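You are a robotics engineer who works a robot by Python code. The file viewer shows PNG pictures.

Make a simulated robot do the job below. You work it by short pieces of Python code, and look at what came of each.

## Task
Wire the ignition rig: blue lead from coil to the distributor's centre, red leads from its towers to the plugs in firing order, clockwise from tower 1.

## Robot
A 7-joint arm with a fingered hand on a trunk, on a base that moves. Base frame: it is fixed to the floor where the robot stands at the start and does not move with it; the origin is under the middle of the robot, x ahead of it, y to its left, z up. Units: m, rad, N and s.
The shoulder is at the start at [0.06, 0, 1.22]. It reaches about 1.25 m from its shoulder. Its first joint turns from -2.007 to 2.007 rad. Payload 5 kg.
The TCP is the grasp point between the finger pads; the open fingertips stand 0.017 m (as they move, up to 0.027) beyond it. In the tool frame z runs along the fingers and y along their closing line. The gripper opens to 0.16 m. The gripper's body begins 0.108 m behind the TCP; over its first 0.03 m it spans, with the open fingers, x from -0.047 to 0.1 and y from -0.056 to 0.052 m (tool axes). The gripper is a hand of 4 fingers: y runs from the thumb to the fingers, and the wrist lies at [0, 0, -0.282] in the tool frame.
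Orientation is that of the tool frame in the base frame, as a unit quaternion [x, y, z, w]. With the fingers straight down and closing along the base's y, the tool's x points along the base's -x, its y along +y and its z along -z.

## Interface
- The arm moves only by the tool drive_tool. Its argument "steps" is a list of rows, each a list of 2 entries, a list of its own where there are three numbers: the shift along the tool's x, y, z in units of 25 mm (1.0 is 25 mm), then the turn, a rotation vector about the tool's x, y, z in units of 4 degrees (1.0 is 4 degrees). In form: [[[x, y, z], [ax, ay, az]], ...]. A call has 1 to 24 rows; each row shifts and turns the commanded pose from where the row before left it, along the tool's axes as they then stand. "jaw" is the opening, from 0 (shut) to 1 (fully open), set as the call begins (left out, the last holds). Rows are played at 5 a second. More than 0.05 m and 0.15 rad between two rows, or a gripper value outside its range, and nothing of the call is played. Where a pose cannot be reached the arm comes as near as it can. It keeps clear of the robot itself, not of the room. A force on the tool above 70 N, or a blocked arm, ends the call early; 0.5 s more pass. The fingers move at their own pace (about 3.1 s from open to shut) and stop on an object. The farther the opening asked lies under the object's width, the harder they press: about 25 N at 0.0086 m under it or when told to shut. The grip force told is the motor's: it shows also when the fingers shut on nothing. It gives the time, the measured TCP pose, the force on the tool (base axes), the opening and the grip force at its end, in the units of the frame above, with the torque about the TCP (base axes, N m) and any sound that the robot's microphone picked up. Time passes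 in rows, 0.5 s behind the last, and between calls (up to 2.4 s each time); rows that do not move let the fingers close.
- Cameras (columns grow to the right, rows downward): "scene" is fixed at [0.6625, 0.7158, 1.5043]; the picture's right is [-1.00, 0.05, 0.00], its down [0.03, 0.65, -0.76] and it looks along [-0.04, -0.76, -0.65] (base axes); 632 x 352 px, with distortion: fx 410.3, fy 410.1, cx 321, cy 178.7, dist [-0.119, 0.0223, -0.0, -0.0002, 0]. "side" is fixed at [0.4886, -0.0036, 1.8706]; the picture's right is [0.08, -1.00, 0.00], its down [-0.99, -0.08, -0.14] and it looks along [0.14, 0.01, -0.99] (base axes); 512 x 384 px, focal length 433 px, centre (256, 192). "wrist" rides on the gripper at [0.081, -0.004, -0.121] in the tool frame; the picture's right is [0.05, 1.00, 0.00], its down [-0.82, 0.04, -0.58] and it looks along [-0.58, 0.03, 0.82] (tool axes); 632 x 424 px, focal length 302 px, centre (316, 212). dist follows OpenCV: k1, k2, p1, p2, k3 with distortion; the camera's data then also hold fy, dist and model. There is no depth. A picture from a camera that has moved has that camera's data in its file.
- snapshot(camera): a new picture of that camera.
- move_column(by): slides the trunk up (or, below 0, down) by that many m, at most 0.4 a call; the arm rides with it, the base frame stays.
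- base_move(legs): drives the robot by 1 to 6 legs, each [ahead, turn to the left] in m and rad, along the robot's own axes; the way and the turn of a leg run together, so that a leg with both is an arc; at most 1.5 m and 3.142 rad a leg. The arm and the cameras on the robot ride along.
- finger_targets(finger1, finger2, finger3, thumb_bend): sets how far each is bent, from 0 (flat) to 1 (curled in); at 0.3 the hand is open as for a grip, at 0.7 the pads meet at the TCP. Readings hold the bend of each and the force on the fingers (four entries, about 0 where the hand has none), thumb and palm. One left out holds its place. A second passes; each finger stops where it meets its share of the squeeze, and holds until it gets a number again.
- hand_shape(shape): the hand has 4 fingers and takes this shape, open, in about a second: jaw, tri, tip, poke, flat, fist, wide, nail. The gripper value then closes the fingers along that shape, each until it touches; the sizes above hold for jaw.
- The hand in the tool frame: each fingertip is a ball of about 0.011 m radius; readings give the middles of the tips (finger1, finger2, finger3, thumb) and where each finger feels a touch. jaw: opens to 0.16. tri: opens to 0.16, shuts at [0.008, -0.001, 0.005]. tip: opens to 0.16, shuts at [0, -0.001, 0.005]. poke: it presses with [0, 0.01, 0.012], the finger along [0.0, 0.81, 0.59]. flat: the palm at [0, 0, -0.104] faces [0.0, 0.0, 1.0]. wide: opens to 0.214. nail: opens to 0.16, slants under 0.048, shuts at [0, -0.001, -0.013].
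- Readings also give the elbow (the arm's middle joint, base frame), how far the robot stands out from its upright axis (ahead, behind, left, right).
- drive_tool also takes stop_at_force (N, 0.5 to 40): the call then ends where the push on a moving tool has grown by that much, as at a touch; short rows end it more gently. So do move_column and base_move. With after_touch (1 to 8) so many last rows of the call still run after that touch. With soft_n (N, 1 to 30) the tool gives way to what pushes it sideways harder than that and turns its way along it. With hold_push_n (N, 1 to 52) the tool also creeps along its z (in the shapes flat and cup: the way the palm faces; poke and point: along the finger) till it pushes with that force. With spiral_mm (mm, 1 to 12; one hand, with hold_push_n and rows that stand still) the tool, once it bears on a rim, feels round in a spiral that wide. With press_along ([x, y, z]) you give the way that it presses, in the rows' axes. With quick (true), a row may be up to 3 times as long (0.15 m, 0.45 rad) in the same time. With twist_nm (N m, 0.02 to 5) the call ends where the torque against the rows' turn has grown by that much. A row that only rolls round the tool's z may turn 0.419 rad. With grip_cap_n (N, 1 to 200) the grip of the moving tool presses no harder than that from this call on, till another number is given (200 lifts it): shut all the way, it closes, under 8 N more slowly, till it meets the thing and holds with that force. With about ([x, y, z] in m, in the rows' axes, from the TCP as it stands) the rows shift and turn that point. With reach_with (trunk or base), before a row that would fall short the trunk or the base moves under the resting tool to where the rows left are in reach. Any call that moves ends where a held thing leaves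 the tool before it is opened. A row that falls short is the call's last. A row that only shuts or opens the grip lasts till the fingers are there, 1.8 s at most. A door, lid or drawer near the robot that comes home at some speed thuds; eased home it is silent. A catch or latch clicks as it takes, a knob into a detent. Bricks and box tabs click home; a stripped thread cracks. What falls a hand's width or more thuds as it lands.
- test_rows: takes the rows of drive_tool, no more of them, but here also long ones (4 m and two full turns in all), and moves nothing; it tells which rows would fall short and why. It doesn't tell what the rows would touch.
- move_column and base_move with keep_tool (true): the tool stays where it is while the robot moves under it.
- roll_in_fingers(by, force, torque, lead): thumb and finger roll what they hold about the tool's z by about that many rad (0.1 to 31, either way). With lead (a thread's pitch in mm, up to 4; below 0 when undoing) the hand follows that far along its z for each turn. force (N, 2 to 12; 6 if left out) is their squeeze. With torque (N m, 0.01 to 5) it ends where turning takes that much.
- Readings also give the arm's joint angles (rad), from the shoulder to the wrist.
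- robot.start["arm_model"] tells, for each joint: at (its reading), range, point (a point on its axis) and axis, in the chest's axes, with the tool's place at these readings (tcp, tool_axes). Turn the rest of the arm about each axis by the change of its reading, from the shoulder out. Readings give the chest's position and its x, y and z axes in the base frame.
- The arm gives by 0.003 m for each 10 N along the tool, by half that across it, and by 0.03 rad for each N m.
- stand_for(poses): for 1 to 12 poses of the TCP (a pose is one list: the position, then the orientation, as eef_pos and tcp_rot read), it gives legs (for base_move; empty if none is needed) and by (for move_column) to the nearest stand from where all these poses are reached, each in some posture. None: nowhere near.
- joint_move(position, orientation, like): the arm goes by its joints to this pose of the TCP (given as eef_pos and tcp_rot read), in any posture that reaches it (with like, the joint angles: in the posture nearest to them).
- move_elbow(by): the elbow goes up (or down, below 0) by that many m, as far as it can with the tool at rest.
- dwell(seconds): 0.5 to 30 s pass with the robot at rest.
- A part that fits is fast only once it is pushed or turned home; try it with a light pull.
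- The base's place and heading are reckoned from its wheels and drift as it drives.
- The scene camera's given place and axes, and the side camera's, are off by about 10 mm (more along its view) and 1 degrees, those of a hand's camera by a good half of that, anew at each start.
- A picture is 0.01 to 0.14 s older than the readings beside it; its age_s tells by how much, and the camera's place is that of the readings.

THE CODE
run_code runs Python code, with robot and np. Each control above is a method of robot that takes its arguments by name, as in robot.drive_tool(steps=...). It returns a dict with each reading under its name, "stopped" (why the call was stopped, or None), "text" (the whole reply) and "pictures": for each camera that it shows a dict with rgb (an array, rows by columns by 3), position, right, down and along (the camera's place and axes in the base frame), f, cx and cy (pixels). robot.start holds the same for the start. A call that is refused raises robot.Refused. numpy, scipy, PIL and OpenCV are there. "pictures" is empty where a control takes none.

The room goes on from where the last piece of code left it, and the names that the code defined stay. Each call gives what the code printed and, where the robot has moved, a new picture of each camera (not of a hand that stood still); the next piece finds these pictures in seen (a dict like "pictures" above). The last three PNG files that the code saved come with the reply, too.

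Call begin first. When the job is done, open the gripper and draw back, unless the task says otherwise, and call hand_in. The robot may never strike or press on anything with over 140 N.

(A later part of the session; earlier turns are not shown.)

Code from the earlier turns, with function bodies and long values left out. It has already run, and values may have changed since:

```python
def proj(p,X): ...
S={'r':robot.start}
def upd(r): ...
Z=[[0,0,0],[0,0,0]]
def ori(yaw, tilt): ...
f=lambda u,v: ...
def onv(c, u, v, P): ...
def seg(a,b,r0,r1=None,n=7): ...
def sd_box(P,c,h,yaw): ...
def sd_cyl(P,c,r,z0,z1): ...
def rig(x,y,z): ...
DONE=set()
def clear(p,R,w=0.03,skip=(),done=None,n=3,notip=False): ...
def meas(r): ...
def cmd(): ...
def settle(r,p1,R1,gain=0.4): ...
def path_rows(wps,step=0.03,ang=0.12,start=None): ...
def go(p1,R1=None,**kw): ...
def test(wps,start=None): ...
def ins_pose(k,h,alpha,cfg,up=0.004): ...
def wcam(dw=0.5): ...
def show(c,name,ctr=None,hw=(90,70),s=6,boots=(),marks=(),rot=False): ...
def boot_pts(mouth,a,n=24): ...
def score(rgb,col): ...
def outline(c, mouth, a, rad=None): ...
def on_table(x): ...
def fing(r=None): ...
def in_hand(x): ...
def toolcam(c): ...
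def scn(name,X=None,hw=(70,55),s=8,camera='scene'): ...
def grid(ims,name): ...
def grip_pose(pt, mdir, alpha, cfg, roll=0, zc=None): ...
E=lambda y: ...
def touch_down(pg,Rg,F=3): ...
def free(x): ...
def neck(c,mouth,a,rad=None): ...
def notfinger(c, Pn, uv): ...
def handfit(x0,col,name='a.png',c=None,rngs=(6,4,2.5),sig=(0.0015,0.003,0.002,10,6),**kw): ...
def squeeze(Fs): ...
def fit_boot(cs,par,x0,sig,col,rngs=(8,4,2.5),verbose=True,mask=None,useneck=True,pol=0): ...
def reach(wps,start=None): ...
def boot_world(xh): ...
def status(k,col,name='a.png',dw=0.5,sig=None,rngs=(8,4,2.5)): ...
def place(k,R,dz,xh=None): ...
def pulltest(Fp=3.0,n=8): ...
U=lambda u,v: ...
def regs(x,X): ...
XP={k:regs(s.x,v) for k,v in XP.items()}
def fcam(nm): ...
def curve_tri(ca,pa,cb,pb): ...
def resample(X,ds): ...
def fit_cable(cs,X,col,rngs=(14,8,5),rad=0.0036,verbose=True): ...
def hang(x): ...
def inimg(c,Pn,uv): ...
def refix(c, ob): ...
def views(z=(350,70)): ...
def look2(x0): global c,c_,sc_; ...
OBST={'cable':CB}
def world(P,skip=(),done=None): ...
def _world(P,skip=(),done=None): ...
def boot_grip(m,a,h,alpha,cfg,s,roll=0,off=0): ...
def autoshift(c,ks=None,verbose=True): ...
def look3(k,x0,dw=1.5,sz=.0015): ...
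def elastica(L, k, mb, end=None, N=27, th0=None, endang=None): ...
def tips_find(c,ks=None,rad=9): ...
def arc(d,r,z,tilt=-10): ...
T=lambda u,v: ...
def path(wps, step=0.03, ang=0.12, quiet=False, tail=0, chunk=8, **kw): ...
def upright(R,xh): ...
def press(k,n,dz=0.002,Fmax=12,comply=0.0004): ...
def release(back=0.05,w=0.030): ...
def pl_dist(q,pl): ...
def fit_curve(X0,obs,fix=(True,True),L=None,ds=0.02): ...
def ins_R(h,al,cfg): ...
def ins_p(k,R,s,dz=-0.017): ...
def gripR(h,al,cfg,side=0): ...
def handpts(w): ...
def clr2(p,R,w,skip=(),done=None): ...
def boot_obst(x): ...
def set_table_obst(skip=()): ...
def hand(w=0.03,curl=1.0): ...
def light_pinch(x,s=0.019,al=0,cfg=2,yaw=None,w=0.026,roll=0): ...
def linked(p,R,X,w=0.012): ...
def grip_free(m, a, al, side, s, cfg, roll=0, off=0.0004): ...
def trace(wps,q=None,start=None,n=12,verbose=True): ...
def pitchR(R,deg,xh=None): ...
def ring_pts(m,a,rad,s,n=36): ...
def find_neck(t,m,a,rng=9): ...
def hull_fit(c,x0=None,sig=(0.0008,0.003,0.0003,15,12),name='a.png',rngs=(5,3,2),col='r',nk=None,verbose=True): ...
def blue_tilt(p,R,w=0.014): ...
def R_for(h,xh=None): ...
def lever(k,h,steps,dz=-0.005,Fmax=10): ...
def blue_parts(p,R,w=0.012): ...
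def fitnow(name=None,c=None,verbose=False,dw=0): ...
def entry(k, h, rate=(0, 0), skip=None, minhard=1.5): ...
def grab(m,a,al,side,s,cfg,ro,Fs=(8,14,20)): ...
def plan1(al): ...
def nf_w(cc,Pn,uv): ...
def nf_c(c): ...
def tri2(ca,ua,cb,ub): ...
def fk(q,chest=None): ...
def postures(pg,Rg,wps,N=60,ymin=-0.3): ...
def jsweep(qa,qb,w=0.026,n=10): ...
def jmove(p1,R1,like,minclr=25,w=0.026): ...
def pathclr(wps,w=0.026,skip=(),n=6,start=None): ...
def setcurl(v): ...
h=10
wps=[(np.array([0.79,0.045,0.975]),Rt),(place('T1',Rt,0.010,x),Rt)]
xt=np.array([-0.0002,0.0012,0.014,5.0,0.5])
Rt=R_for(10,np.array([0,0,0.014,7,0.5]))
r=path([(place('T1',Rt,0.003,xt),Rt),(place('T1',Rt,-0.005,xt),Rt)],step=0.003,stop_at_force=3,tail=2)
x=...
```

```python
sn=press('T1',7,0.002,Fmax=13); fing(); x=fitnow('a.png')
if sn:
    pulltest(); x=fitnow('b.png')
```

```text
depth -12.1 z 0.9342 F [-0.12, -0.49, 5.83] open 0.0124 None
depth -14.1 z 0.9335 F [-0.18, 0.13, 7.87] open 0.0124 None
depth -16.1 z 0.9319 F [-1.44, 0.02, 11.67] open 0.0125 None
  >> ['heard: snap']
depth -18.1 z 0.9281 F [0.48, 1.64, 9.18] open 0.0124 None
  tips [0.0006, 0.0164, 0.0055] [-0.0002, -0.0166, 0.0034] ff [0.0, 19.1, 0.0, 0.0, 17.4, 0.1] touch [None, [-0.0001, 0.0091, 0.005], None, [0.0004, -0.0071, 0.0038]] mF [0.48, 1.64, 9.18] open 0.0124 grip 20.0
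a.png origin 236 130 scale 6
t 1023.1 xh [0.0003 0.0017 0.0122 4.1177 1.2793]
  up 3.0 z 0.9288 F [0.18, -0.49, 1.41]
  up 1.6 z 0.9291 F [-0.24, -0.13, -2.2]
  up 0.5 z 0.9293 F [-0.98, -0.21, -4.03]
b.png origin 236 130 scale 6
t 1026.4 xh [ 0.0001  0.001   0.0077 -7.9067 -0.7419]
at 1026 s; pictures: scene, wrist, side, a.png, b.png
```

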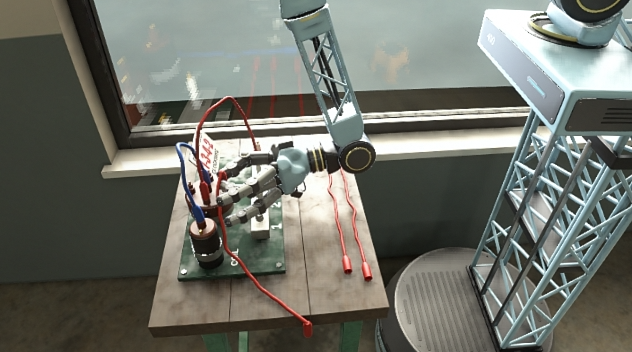

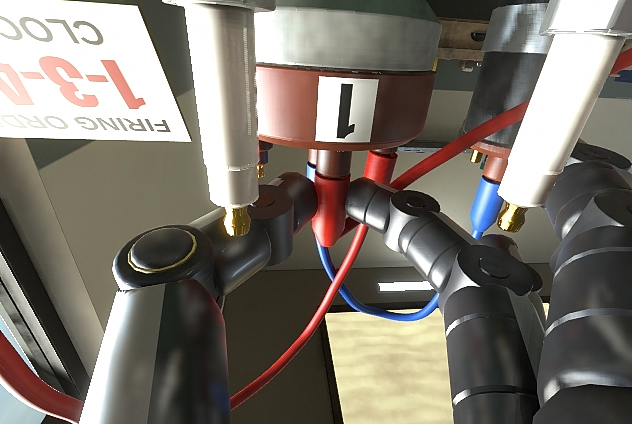

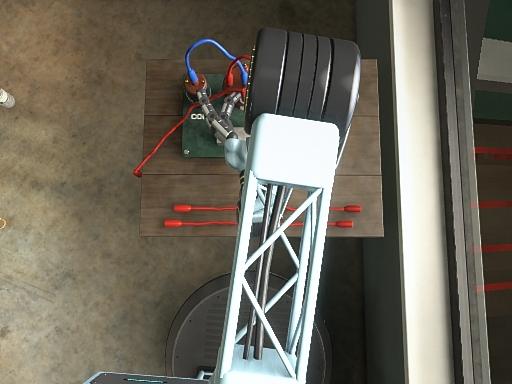

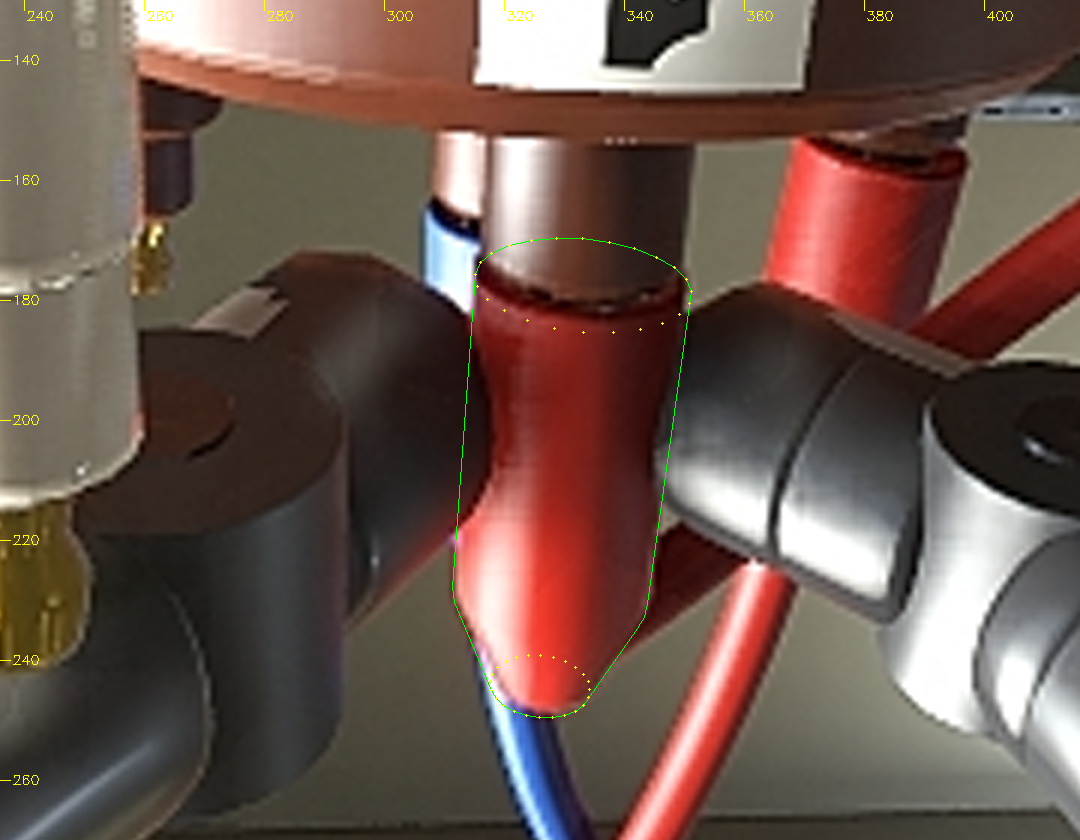

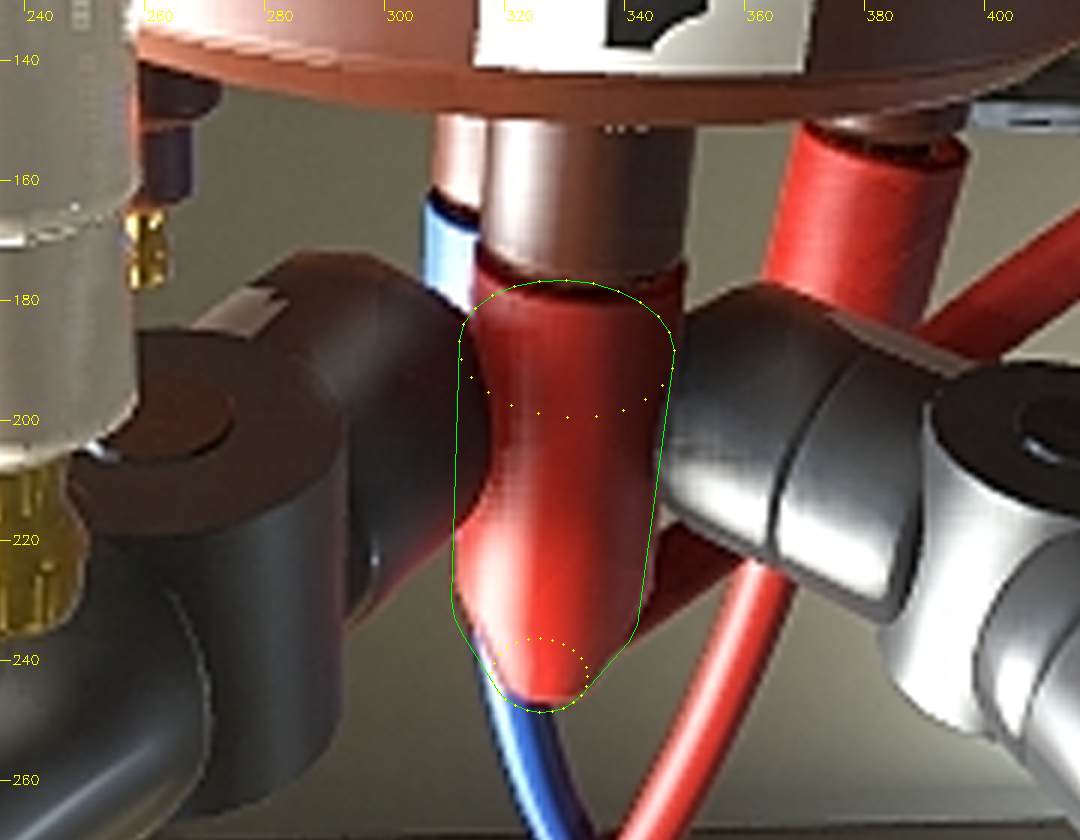

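```python
DONE.add('T1'); p,R=cmd()
wps=[(p+[0,0,0.006]-R[:,2]*0.015,R),(p+[0,0,0.025]-R[:,2]*0.06,R),(p+[0,0,0.07]-R[:,2]*0.10,R)]
pathclr(wps,0.024)
go(p+[0,0,-0.0012],R,step=0.002,tail=1,quiet=True); S['cmd']=(p+[0,0,-0.0012],R)
r=upd(robot.drive_tool(steps=[Z]*5,jaw=0.024/0.16,grip_cap_n=200)); fing()
r=path(wps,step=0.008,stop_at_force=4)
if not r['stopped']:
    wps=[(np.array([0.70,0.14,1.02]),ori(0,25))]; trace(wps); pathclr(wps); r=path(wps)
```

```text
((1.9, 'ftip', 'T1'), (20.6, 'thumb', 'r2'))
    ((10.8, 'ftip', 'T1'), (20.2, 'thumb', 'r2'))
    ((47.4, 'thumb', 'P3'), (42.2, 'thumb', 'r2'))
  tips [-0.0001, 0.0229, 0.0058] [-0.0009, -0.0248, 0.0047] ff [0.1, 0.0, 0.0, 0.0, 0.1, 0.0] touch None mF [-0.29, 0.22, -0.46] open 0.025 grip 0.0
pos [0.7446, 0.031, 1.0127] q [-0.068, 0.746, 0.055, 0.66] F [-0.1, 0.0, 0.5] T [0.06, -0.01, -0.01] open 0.0255 ff 0.0 stop None t 1034.8
  err mm [ 0.3 -0.  -0.6] deg [ 0.07 -0.03 -0.02] q [0.103, 1.223, 0.033, 2.447, -0.281, -1.948, -1.751] elbow [0.6607, -0.0471, 1.4676]
   [0.7  0.14 1.02] q [-0.23  0.6   0.11  2.4   0.62 -0.34 -1.89] elbow [0.49 0.08 1.72] err 0.3
    ((95.4, 'ttip', 'T1'), (83.8, 'ttip', 'r2'))
  >> ['out of reach, approached as far as the arm can: row 4 (row 4: joint 4 at its end (1 is at the shoulder); short by 0.011 m and 0.087 rad)']
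pos [0.728, 0.0704, 1.0132] q [-0.047, 0.853, 0.036, 0.519] F [-1.4, 0.0, -0.5] T [-0.01, -0.01, 0.01] open 0.0255 ff 0.0 stop None t 1036.0
  err mm [ 28.  -69.6  -6.8] deg [  2.91 -37.59   6.27] q [0.068, 0.981, 0.182, 2.56, -0.012, -1.48, -1.731] elbow [0.6171, -0.0221, 1.5789]
at 1036 s; pictures: scene, wrist, side
```

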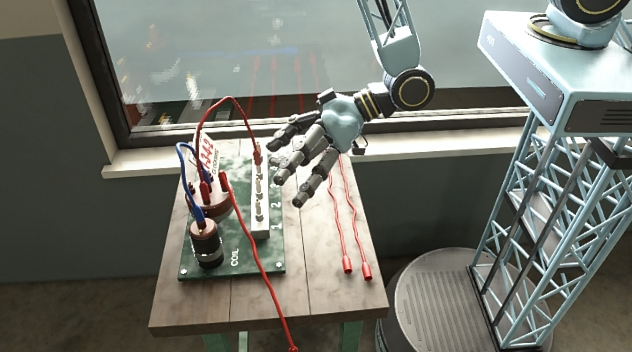

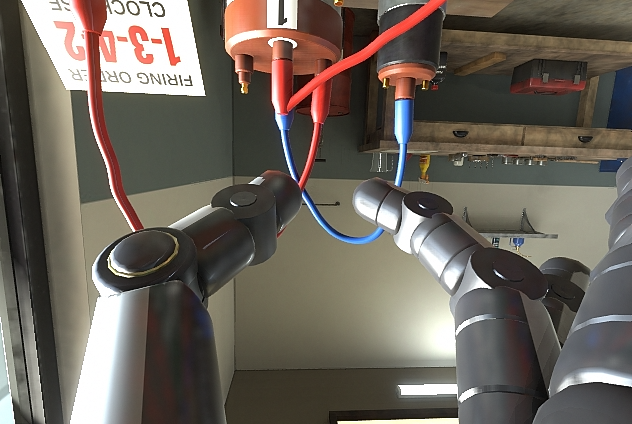

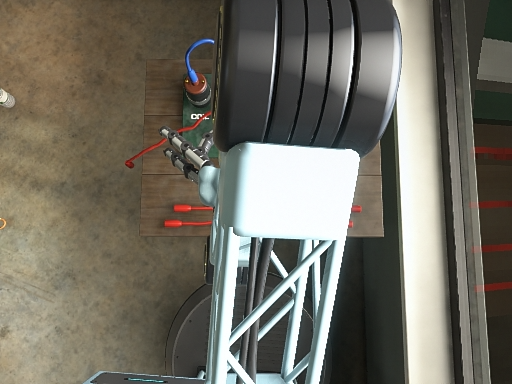

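```python
sc2=fcam('scene'); sd=fcam('side'); c=wcam(0)
nk,e=tri2(sd,(128.5,164),sc2,(294,347+2)); print(nk,e)
Xr1=fit_curve([XP['T1']+[0,0,0.023],[0.80,0.16,0.87],[0.75,0.25,0.82],nk],[(sd,[(208,116),(192,127),(176,132),(160,142),(145,151)]),(sc2,[(231,189),(240,213),(251,240),(261,268),(272,292),(281,320)]),(c,[(300,96),(325,76),(360,57),(400,29),(435,6)])],L=0.385)
print(Xr1.round(3)); OBST['r1']=resample(Xr1,0.006)
show(sd,'a.png',ctr=(160,145),hw=(70,50),s=7,marks=list(Xr1)); show(sc2,'b.png',ctr=(260,265),hw=(100,90),s=5,marks=list(Xr1))
```

```text
[0.7024 0.3469 0.7625] 0.0001095987578999676
len 0.384 [np.float64(0.6), np.float64(0.3), np.float64(0.9)]
[[0.847 0.051 0.953]
 [0.837 0.064 0.941]
 [0.828 0.078 0.93 ]
 [0.82  0.095 0.921]
 [0.813 0.111 0.912]
 [0.805 0.127 0.902]
 [0.797 0.142 0.892]
 [0.79  0.158 0.881]
 [0.782 0.173 0.87 ]
 [0.776 0.191 0.863]
 [0.77  0.209 0.858]
 [0.762 0.227 0.851]
 [0.753 0.243 0.843]
 [0.744 0.258 0.833]
 [0.738 0.274 0.823]
 [0.732 0.29  0.811]
 [0.726 0.305 0.799]
 [0.719 0.319 0.787]
 [0.711 0.333 0.775]
 [0.702 0.347 0.762]]
a.png origin 90 95 scale 7
b.png origin 160 175 scale 5
at 1036 s; pictures: a.png, b.png
```

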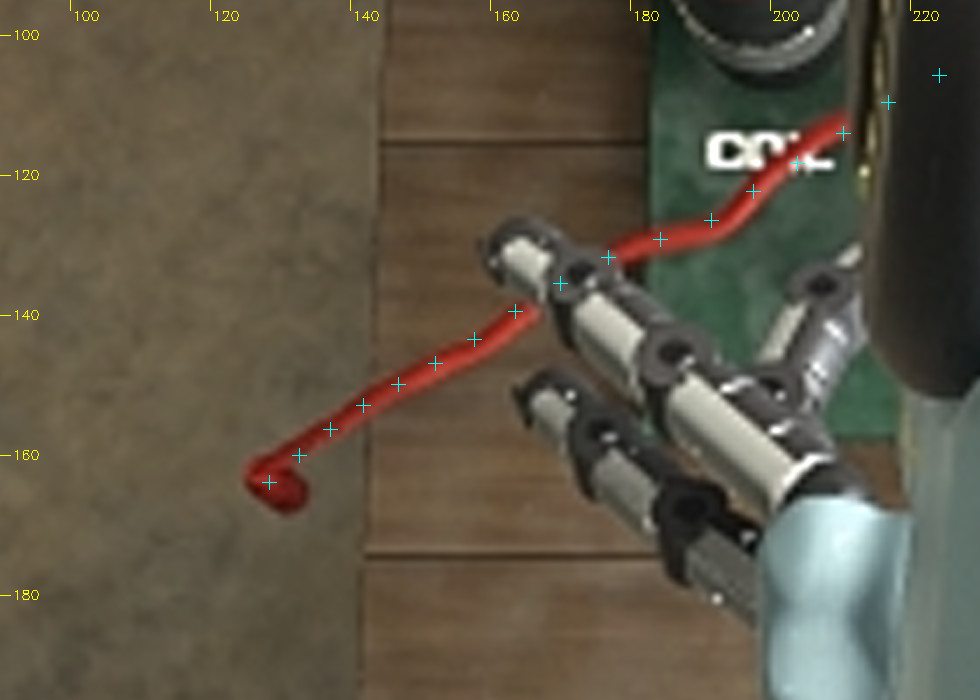

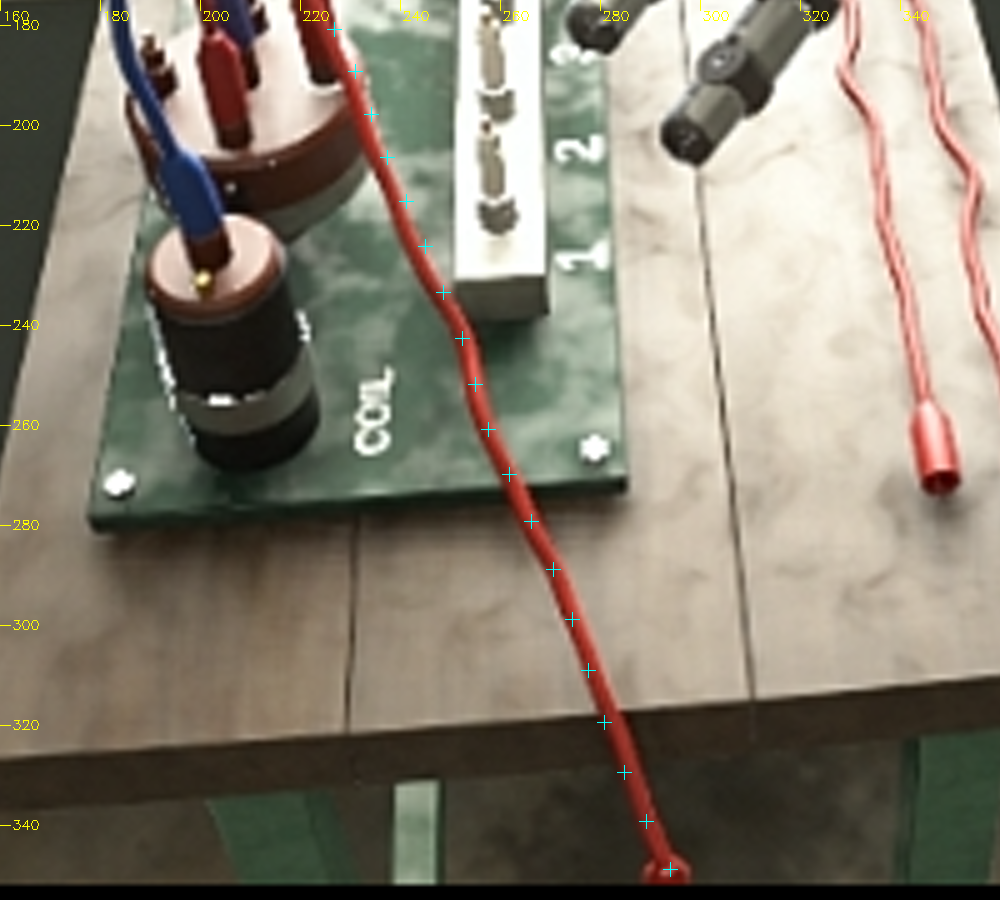

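```python
setcurl(0); S['cfg']=1
m0=nk+[0,0,-0.035]; Rg=gripR(-68,40,1); xt=np.array([0,0,0.024,40,0]); pg=m0-Rg@in_hand(xt)[0]
wps=[(np.array([0.765,0.16,1.02]),ori(-15,50)),(np.array([0.73,0.33,0.96]),ori(-55,45)),(pg-Rg[:,2]*0.05+[0,0.015,0.06],Rg),(pg-Rg[:,2]*0.05,Rg)]
trace(wps+[(pg,Rg)]); pathclr(wps+[(pg,Rg)],0.03)
if reach(wps):
    r=path(wps,jaw=0.03/0.16); c=wcam(0.5)
    show(c,'a.png',ctr=proj(c,m0+[0,0,0.02]),boots=[(m0,np.array([0,0,-1.]))])
```

```text
[0.76 0.16 1.02] q [-0.12  0.85  0.43  2.34  0.83 -1.09 -1.85] elbow [0.57 0.07 1.64] err 0.0
   [0.73 0.33 0.96] q [-0.4   1.12  0.59  1.75  1.71 -1.34 -1.88] elbow [0.6  0.21 1.52] err 0.0
   [0.69 0.4  0.85] q [-0.6   1.42  0.56  1.37  1.85 -1.5  -1.78] elbow [0.58 0.3  1.38] err 0.0
   [0.69 0.39 0.79] q [-0.6   1.51  0.53  1.32  1.82 -1.46 -1.77] elbow [0.58 0.3  1.33] err 0.0
   [0.7  0.35 0.75] q [-0.57  1.54  0.49  1.32  1.78 -1.41 -1.76] elbow [0.59 0.29 1.31] err 0.0
    ((88.9, 'ftip', 'coil'), (90.1, 'ftip', 'blue'))
    ((96.6, 'ftip', 'coil'), (97.7, 'ftip', 'blue'))
    ((82.8, 'ttip', 'table'), (80.6, 'ttip', 'r1'))
    ((57.6, 'ttip', 'table'), (35.6, 'ftip', 'r1'))
    ((24.1, 'ttip', 'table'), (12.7, 'ftip', 'r1'))
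pos [0.6869, 0.386, 0.7862] q [0.507, 0.75, -0.238, 0.351] F [0.5, -0.1, 1.0] T [-0.03, 0.0, 0.03] open 0.0305 ff 0.0 stop None t 1041.2
  err mm [ 0.3 -0.  -0.6] deg [-0.21 -0.02 -0.15] q [-0.606, 1.51, 0.529, 1.306, 1.82, -1.466, -1.772] elbow [0.578, 0.3004, 1.3313]
a.png origin 235 79 scale 6
at 1042 s; pictures: scene, wrist, side, a.png
```

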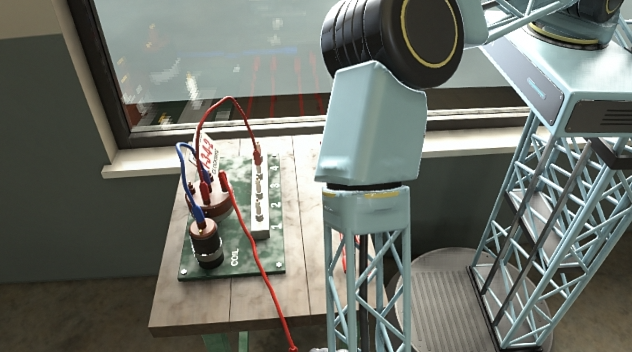

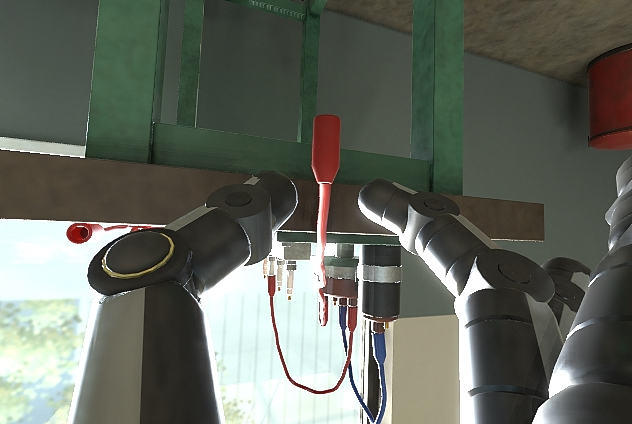

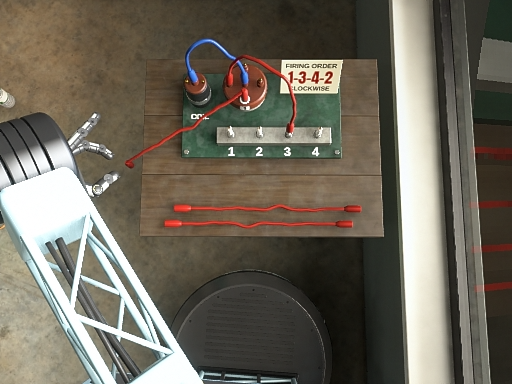

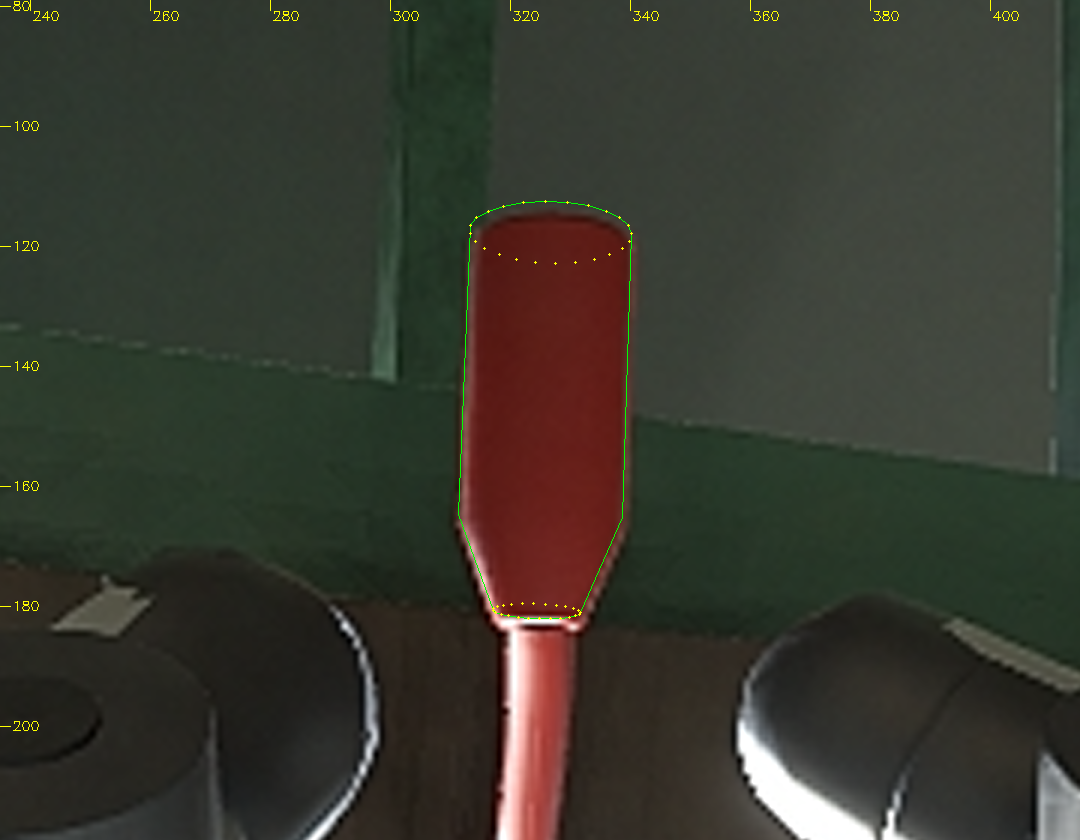

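```python
c1=c; p,R=cmd()
r=go(p+R[:,1]*0.035+R[:,2]*0.0,R,quiet=True); c2=wcam(0.5)
r=go(p-R[:,1]*0.035+R[:,2]*0.0,R,quiet=True); c3=wcam(0.5)
def hang2(x):
    a=np.array([np.tan(np.radians(x[3])),np.tan(np.radians(x[4])),-1.]); return np.array(x[:3]),a/np.linalg.norm(a)
def nf_multi(cc,Pn,uv): return nf_c(cc)(cc,Pn,uv)
xh_=fit_boot([c1,c2,c3],hang2,np.r_[m0,0,0],(0.005,0.005,0.005,3,3),'r',rngs=(8,4,2.5),mask=nf_multi,useneck=False); mh,ah=hang2(xh_); print(mh,ah)
show(c2,'a.png',ctr=proj(c2,mh-ah*0.02),hw=(60,50),boots=[(mh,ah)]); show(c3,'b.png',ctr=proj(c3,mh-ah*0.02),hw=(60,50),boots=[(mh,ah)])
```

```text
fit [ 0.7024  0.348   0.7296  0.9555 -1.386 ] n [32, 32, 32] [0, 0, 0] med px 0.27
[0.7024 0.348  0.7296] [ 0.0167 -0.0242 -0.9996]
a.png origin 209 98 scale 6
b.png origin 321 103 scale 6
at 1045 s; pictures: scene, wrist, side, a.png, b.png
```

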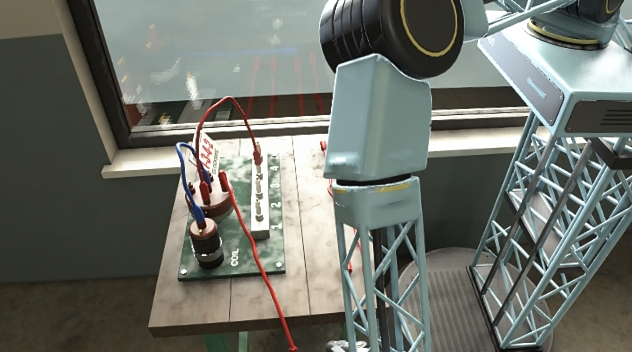

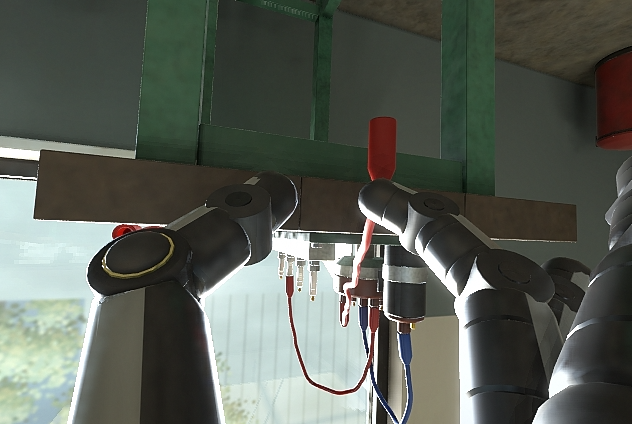

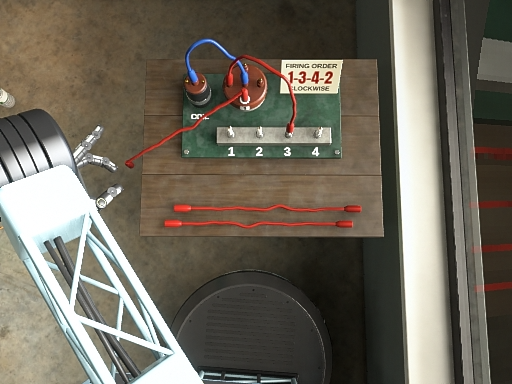

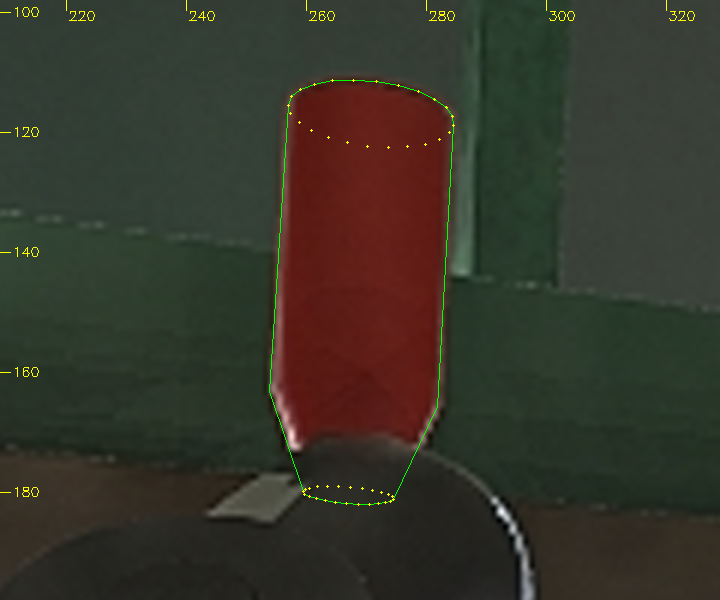

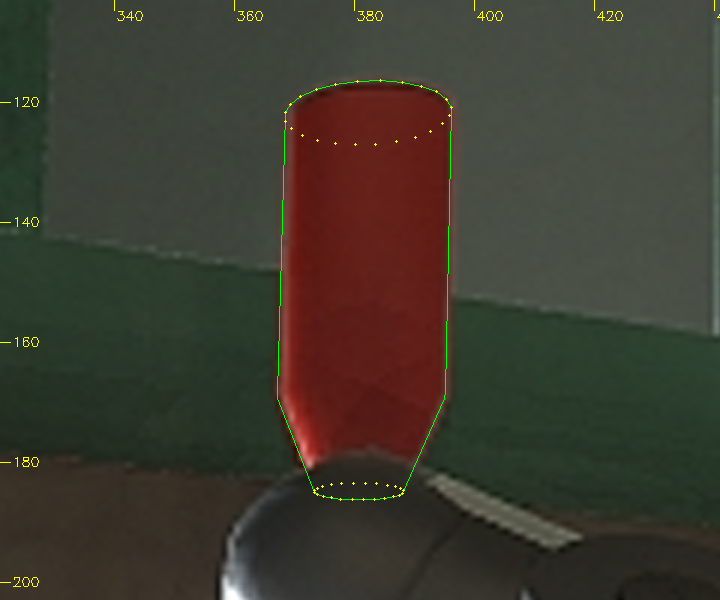

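```python
def grip_up(m,a,h,al,s,cfg,off=0.0):
    S0=S['cfg']; S['cfg']=cfg; xt=np.array([off,-0.001,s,al,0]); R=R_for(h,xt); mt,at=in_hand(xt); S['cfg']=S0
    return (m-a*s)-R@(mt-at*s),R
pg,Rg=grip_up(mh,ah,-68,40,0.023,1,off=0.0)
r=go(pg-Rg[:,2]*0.03,Rg,quiet=True)
r=go(pg,Rg,step=0.005,stop_at_force=3,tail=1,quiet=True); c=wcam(0.5)
S['cfg']=1; x=handfit(np.array([0,-0.001,0.023,40,0]),'r','a.png',c=c,sig=(0.002,0.002,0.002,4,4),rngs=(5,3,2.5)); print(x)
if not r['stopped'] and abs(x[0])<0.002:
    r=upd(robot.drive_tool(steps=[Z]*8,jaw=0,grip_cap_n=3)); fing()
    gap=r['fingertips'][1][1]-r['fingertips'][3][1]; print('gap',round(gap*1000,1))
    if gap>0.034:
        squeeze((8,14,20)); fitnow('b.png')
```

```text
fit [ 0.0017 -0.0005  0.0236 42.8394  0.7337] n [32] [8] med px 0.2
a.png origin 236 130 scale 6
[ 0.0017 -0.0005  0.0236 42.8394  0.7337]
  tips [-0.0006, 0.0185, 0.0057] [0.0002, -0.0183, 0.0041] ff [0.1, 2.8, 0.0, 0.0, 2.9, 0.0] touch [None, [-0.0004, 0.0092, 0.0066], None, [-0.0003, -0.0066, 0.0038]] mF [-0.06, 0.07, 0.08] open 0.0129 grip 2.9
gap 36.8
  tips [0.0, 0.0171, 0.0065] [-0.0004, -0.0161, 0.0041] ff [0.0, 17.5, 0.0, 0.1, 17.7, 0.1] touch [None, [0.0003, 0.0093, 0.0059], None, [0.0001, -0.0069, 0.004]] mF [-0.14, -0.05, 0.08] open 0.0118 grip 20.3
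b.png origin 236 130 scale 6
t 1053.8 xh [ 0.0009  0.0015  0.0228 41.8851  1.0322]
at 1054 s; pictures: scene, wrist, side, a.png, b.png
```

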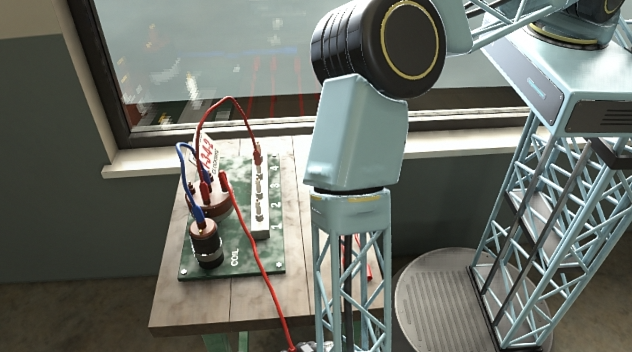

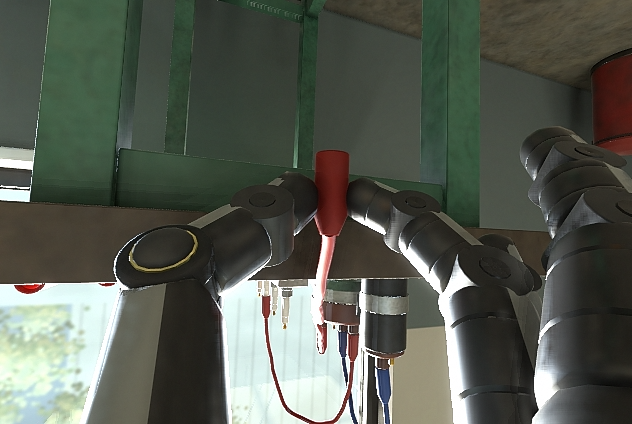

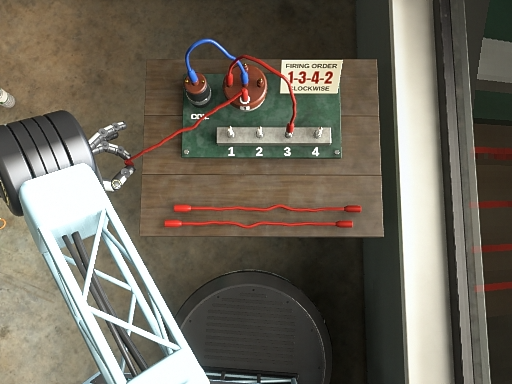

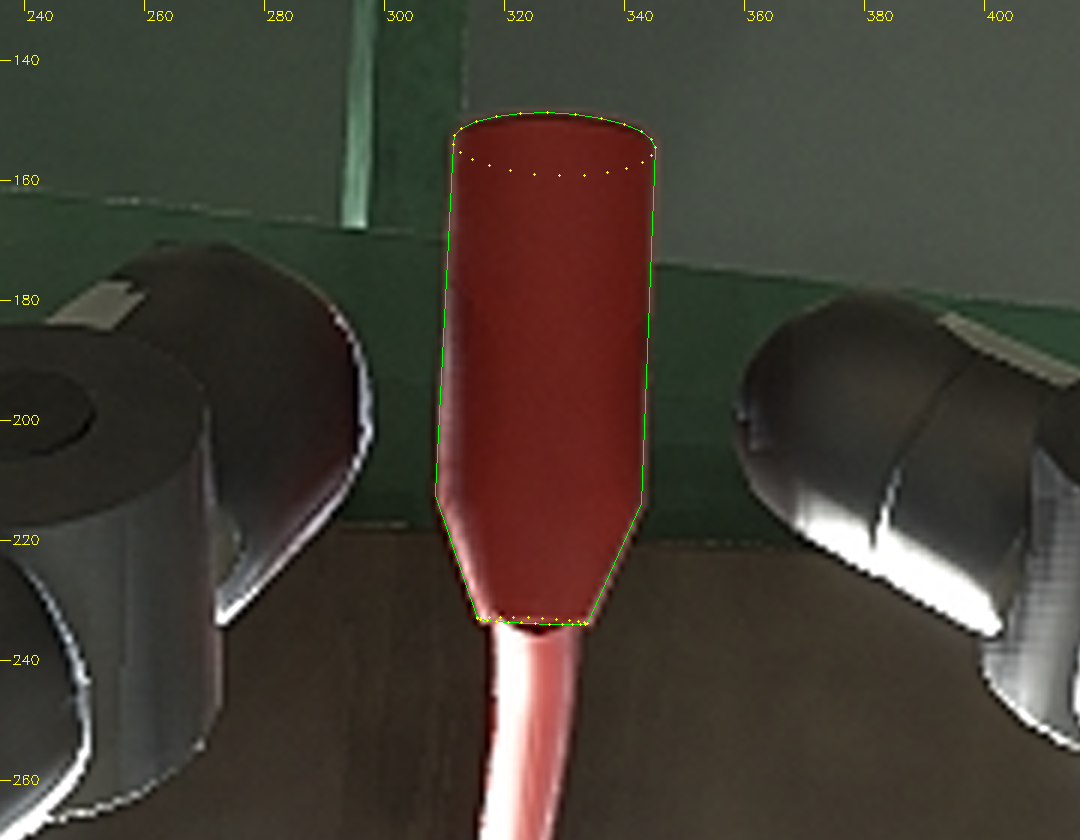

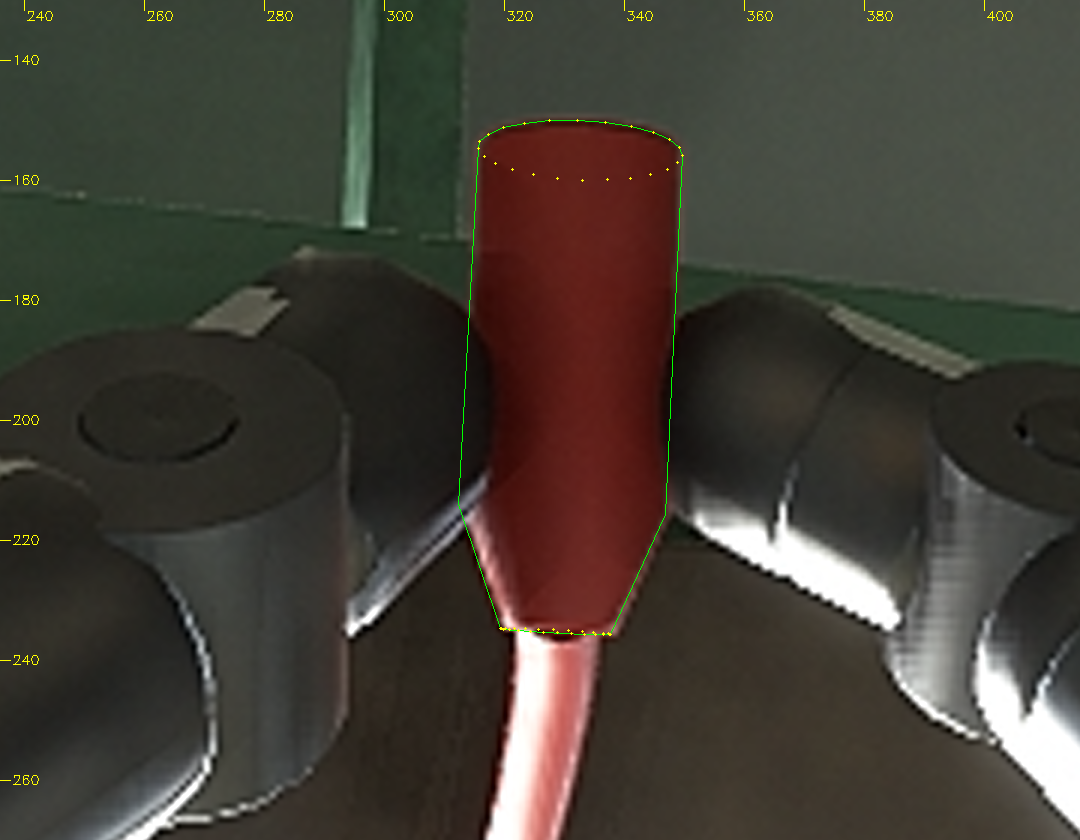

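```python
setcurl(1); x=S['xh'].copy(); x[4]=0
OB=OBST.pop('r1')
wps=[(np.array([0.70,0.345,0.865]),R_for(-68,x)),(np.array([0.665,0.28,0.93]),R_for(-40,x)),(np.array([0.68,0.18,0.96]),R_for(-12,x))]
trace(wps+[(np.array([0.745,0.10,0.96]),R_for(8,x)),(place('P1',R_for(8,x),-0.018,x),R_for(8,x))]); pathclr(wps,0.012)
print([(h_,)+clr2(place('P1',R_for(h_,x),-0.018,x),R_for(h_,x),0.012,('P1',))[0] for h_ in (-30,-15,0,15,30)])
if reach(wps):
    r=path(wps,step=0.02,ang=0.1); fitnow('a.png')
```

```text
[0.7  0.34 0.86] q [-0.49  1.34  0.56  1.53  1.81 -1.44 -1.75] elbow [0.6  0.25 1.42] err 0.1
   [0.66 0.28 0.93] q [-0.45  1.1   0.52  2.06  1.45 -1.28 -1.69] elbow [0.59 0.22 1.53] err 0.1
   [0.68 0.18 0.96] q [-0.28  0.97  0.35  2.43  0.77 -1.2  -1.64] elbow [0.59 0.14 1.59] err 0.1
   [0.74 0.1  0.96] q [-0.03  0.93  0.16  2.44  0.08 -1.07 -1.72] elbow [0.6  0.02 1.6 ] err 0.1
   [0.77 0.08 0.91] q [ 0.01  1.04  0.13  2.34  0.01 -1.07 -1.72] elbow [0.63 0.   1.55] err 0.1
    ((22.8, 'ttip', 'table'), (99, '', ''))
    ((60.1, 'ttip', 'table'), (99, '', ''))
    ((99, '', ''), (99, '', ''))
[(-30, -0.2, 'f3', 'coilb'), (-15, 16.9, 'f3', 'coilb'), (0, 28.3, 'ttip', 'P2'), (15, 21.0, 'thumb', 'P2'), (30, 16.8, 'thumb', 'P2')]
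pos [0.6823, 0.1805, 0.9611] q [0.095, 0.909, -0.043, 0.405] F [0.1, -0.1, 0.8] T [-0.03, 0.03, 0.02] open 0.0118 ff 20.1 stop None t 1059.0
  err mm [2.3 0.5 1.1] deg [-0.05  0.09  0.04] q [-0.302, 0.977, 0.34, 2.424, 0.771, -1.196, -1.634] elbow [0.5903, 0.1447, 1.5897]
a.png origin 236 130 scale 6
t 1059.0 xh [ 0.0011  0.001   0.0229 39.2167 -0.0763]
at 1059 s; pictures: scene, wrist, side, a.png
```

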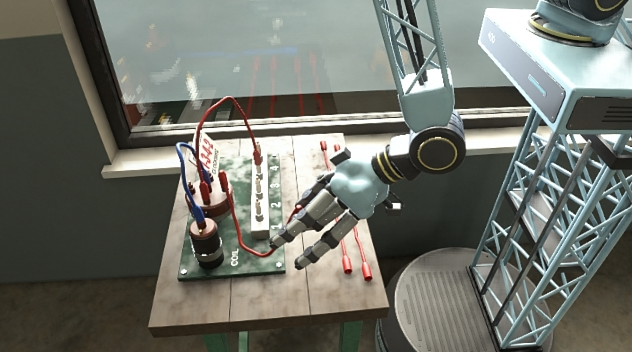

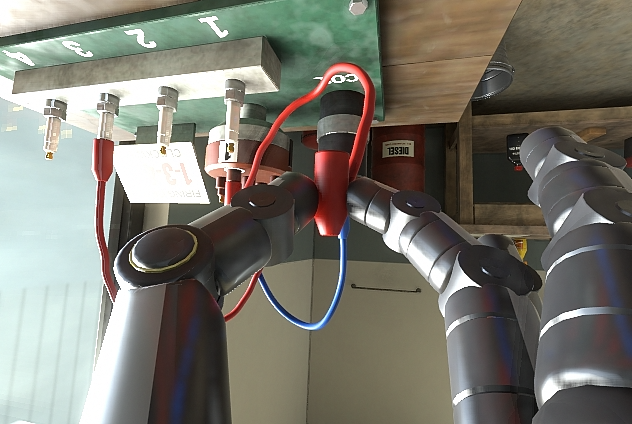

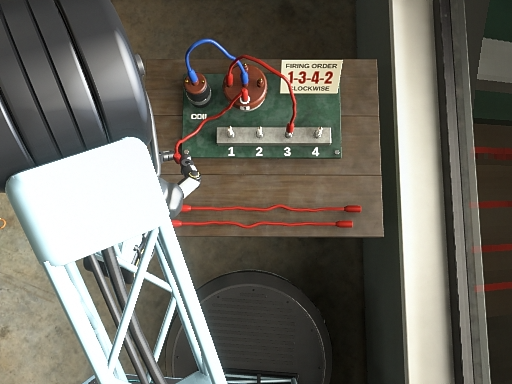

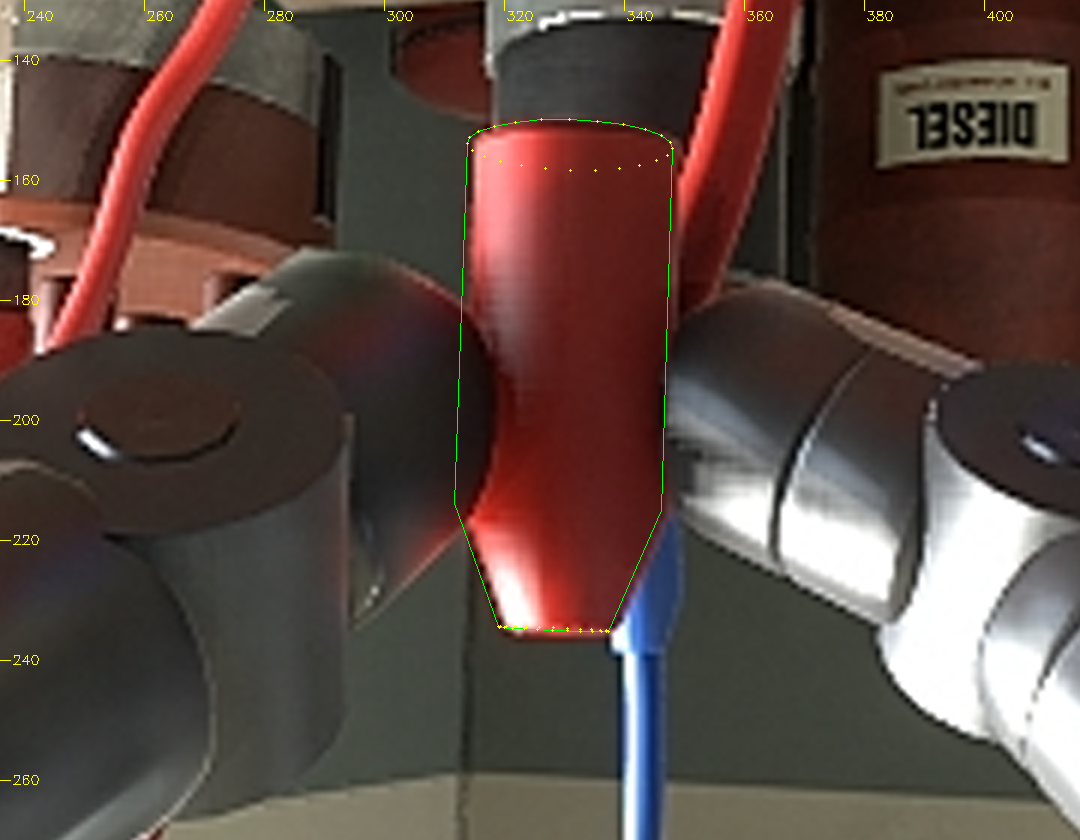

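```python
x=S['xh'].copy(); h=3; Rt=R_for(h,x)
wps=[(np.array([0.725,0.105,0.95]),Rt),(place('P1',Rt,0.012,x),Rt)]
pathclr(wps,0.012,('P1',))
r=path(wps[:1],step=0.015,ang=0.1,quiet=True); r=path(wps[1:],step=0.008,stop_at_force=3,tail=1)
x=fitnow(); print(((boot_world(x)[0]-XP['P1'])*1000).round(1),boot_world(x)[1])
show(S['c'],'a.png',ctr=(326,170),boots=[boot_world(x)],marks=[XP['P1']])
```

```text
((86.4, 'ttip', 'P2'), (99, '', ''))
    ((44.7, 'ttip', 'P2'), (74.0, 'f3', 'blue'))
pos [0.7709, 0.0793, 0.9381] q [-0.023, 0.903, 0.011, 0.428] F [-1.1, 0.1, 0.3] T [0.04, 0.01, 0.0] open 0.0118 ff 20.1 stop None t 1063.8
  err mm [-0.3  0.6 -0.4] deg [-0.07  0.06 -0.08] q [-0.065, 1.007, 0.11, 2.374, 0.126, -1.131, -1.651] elbow [0.6224, 0.0341, 1.5752]
t 1063.8 xh [ 0.001   0.0011  0.023  37.5844 -0.3323]
[-0.8  0.2 11.7] [-0.0286 -0.0064 -0.9996]
a.png origin 236 100 scale 6
at 1064 s; pictures: scene, wrist, side, a.png
```

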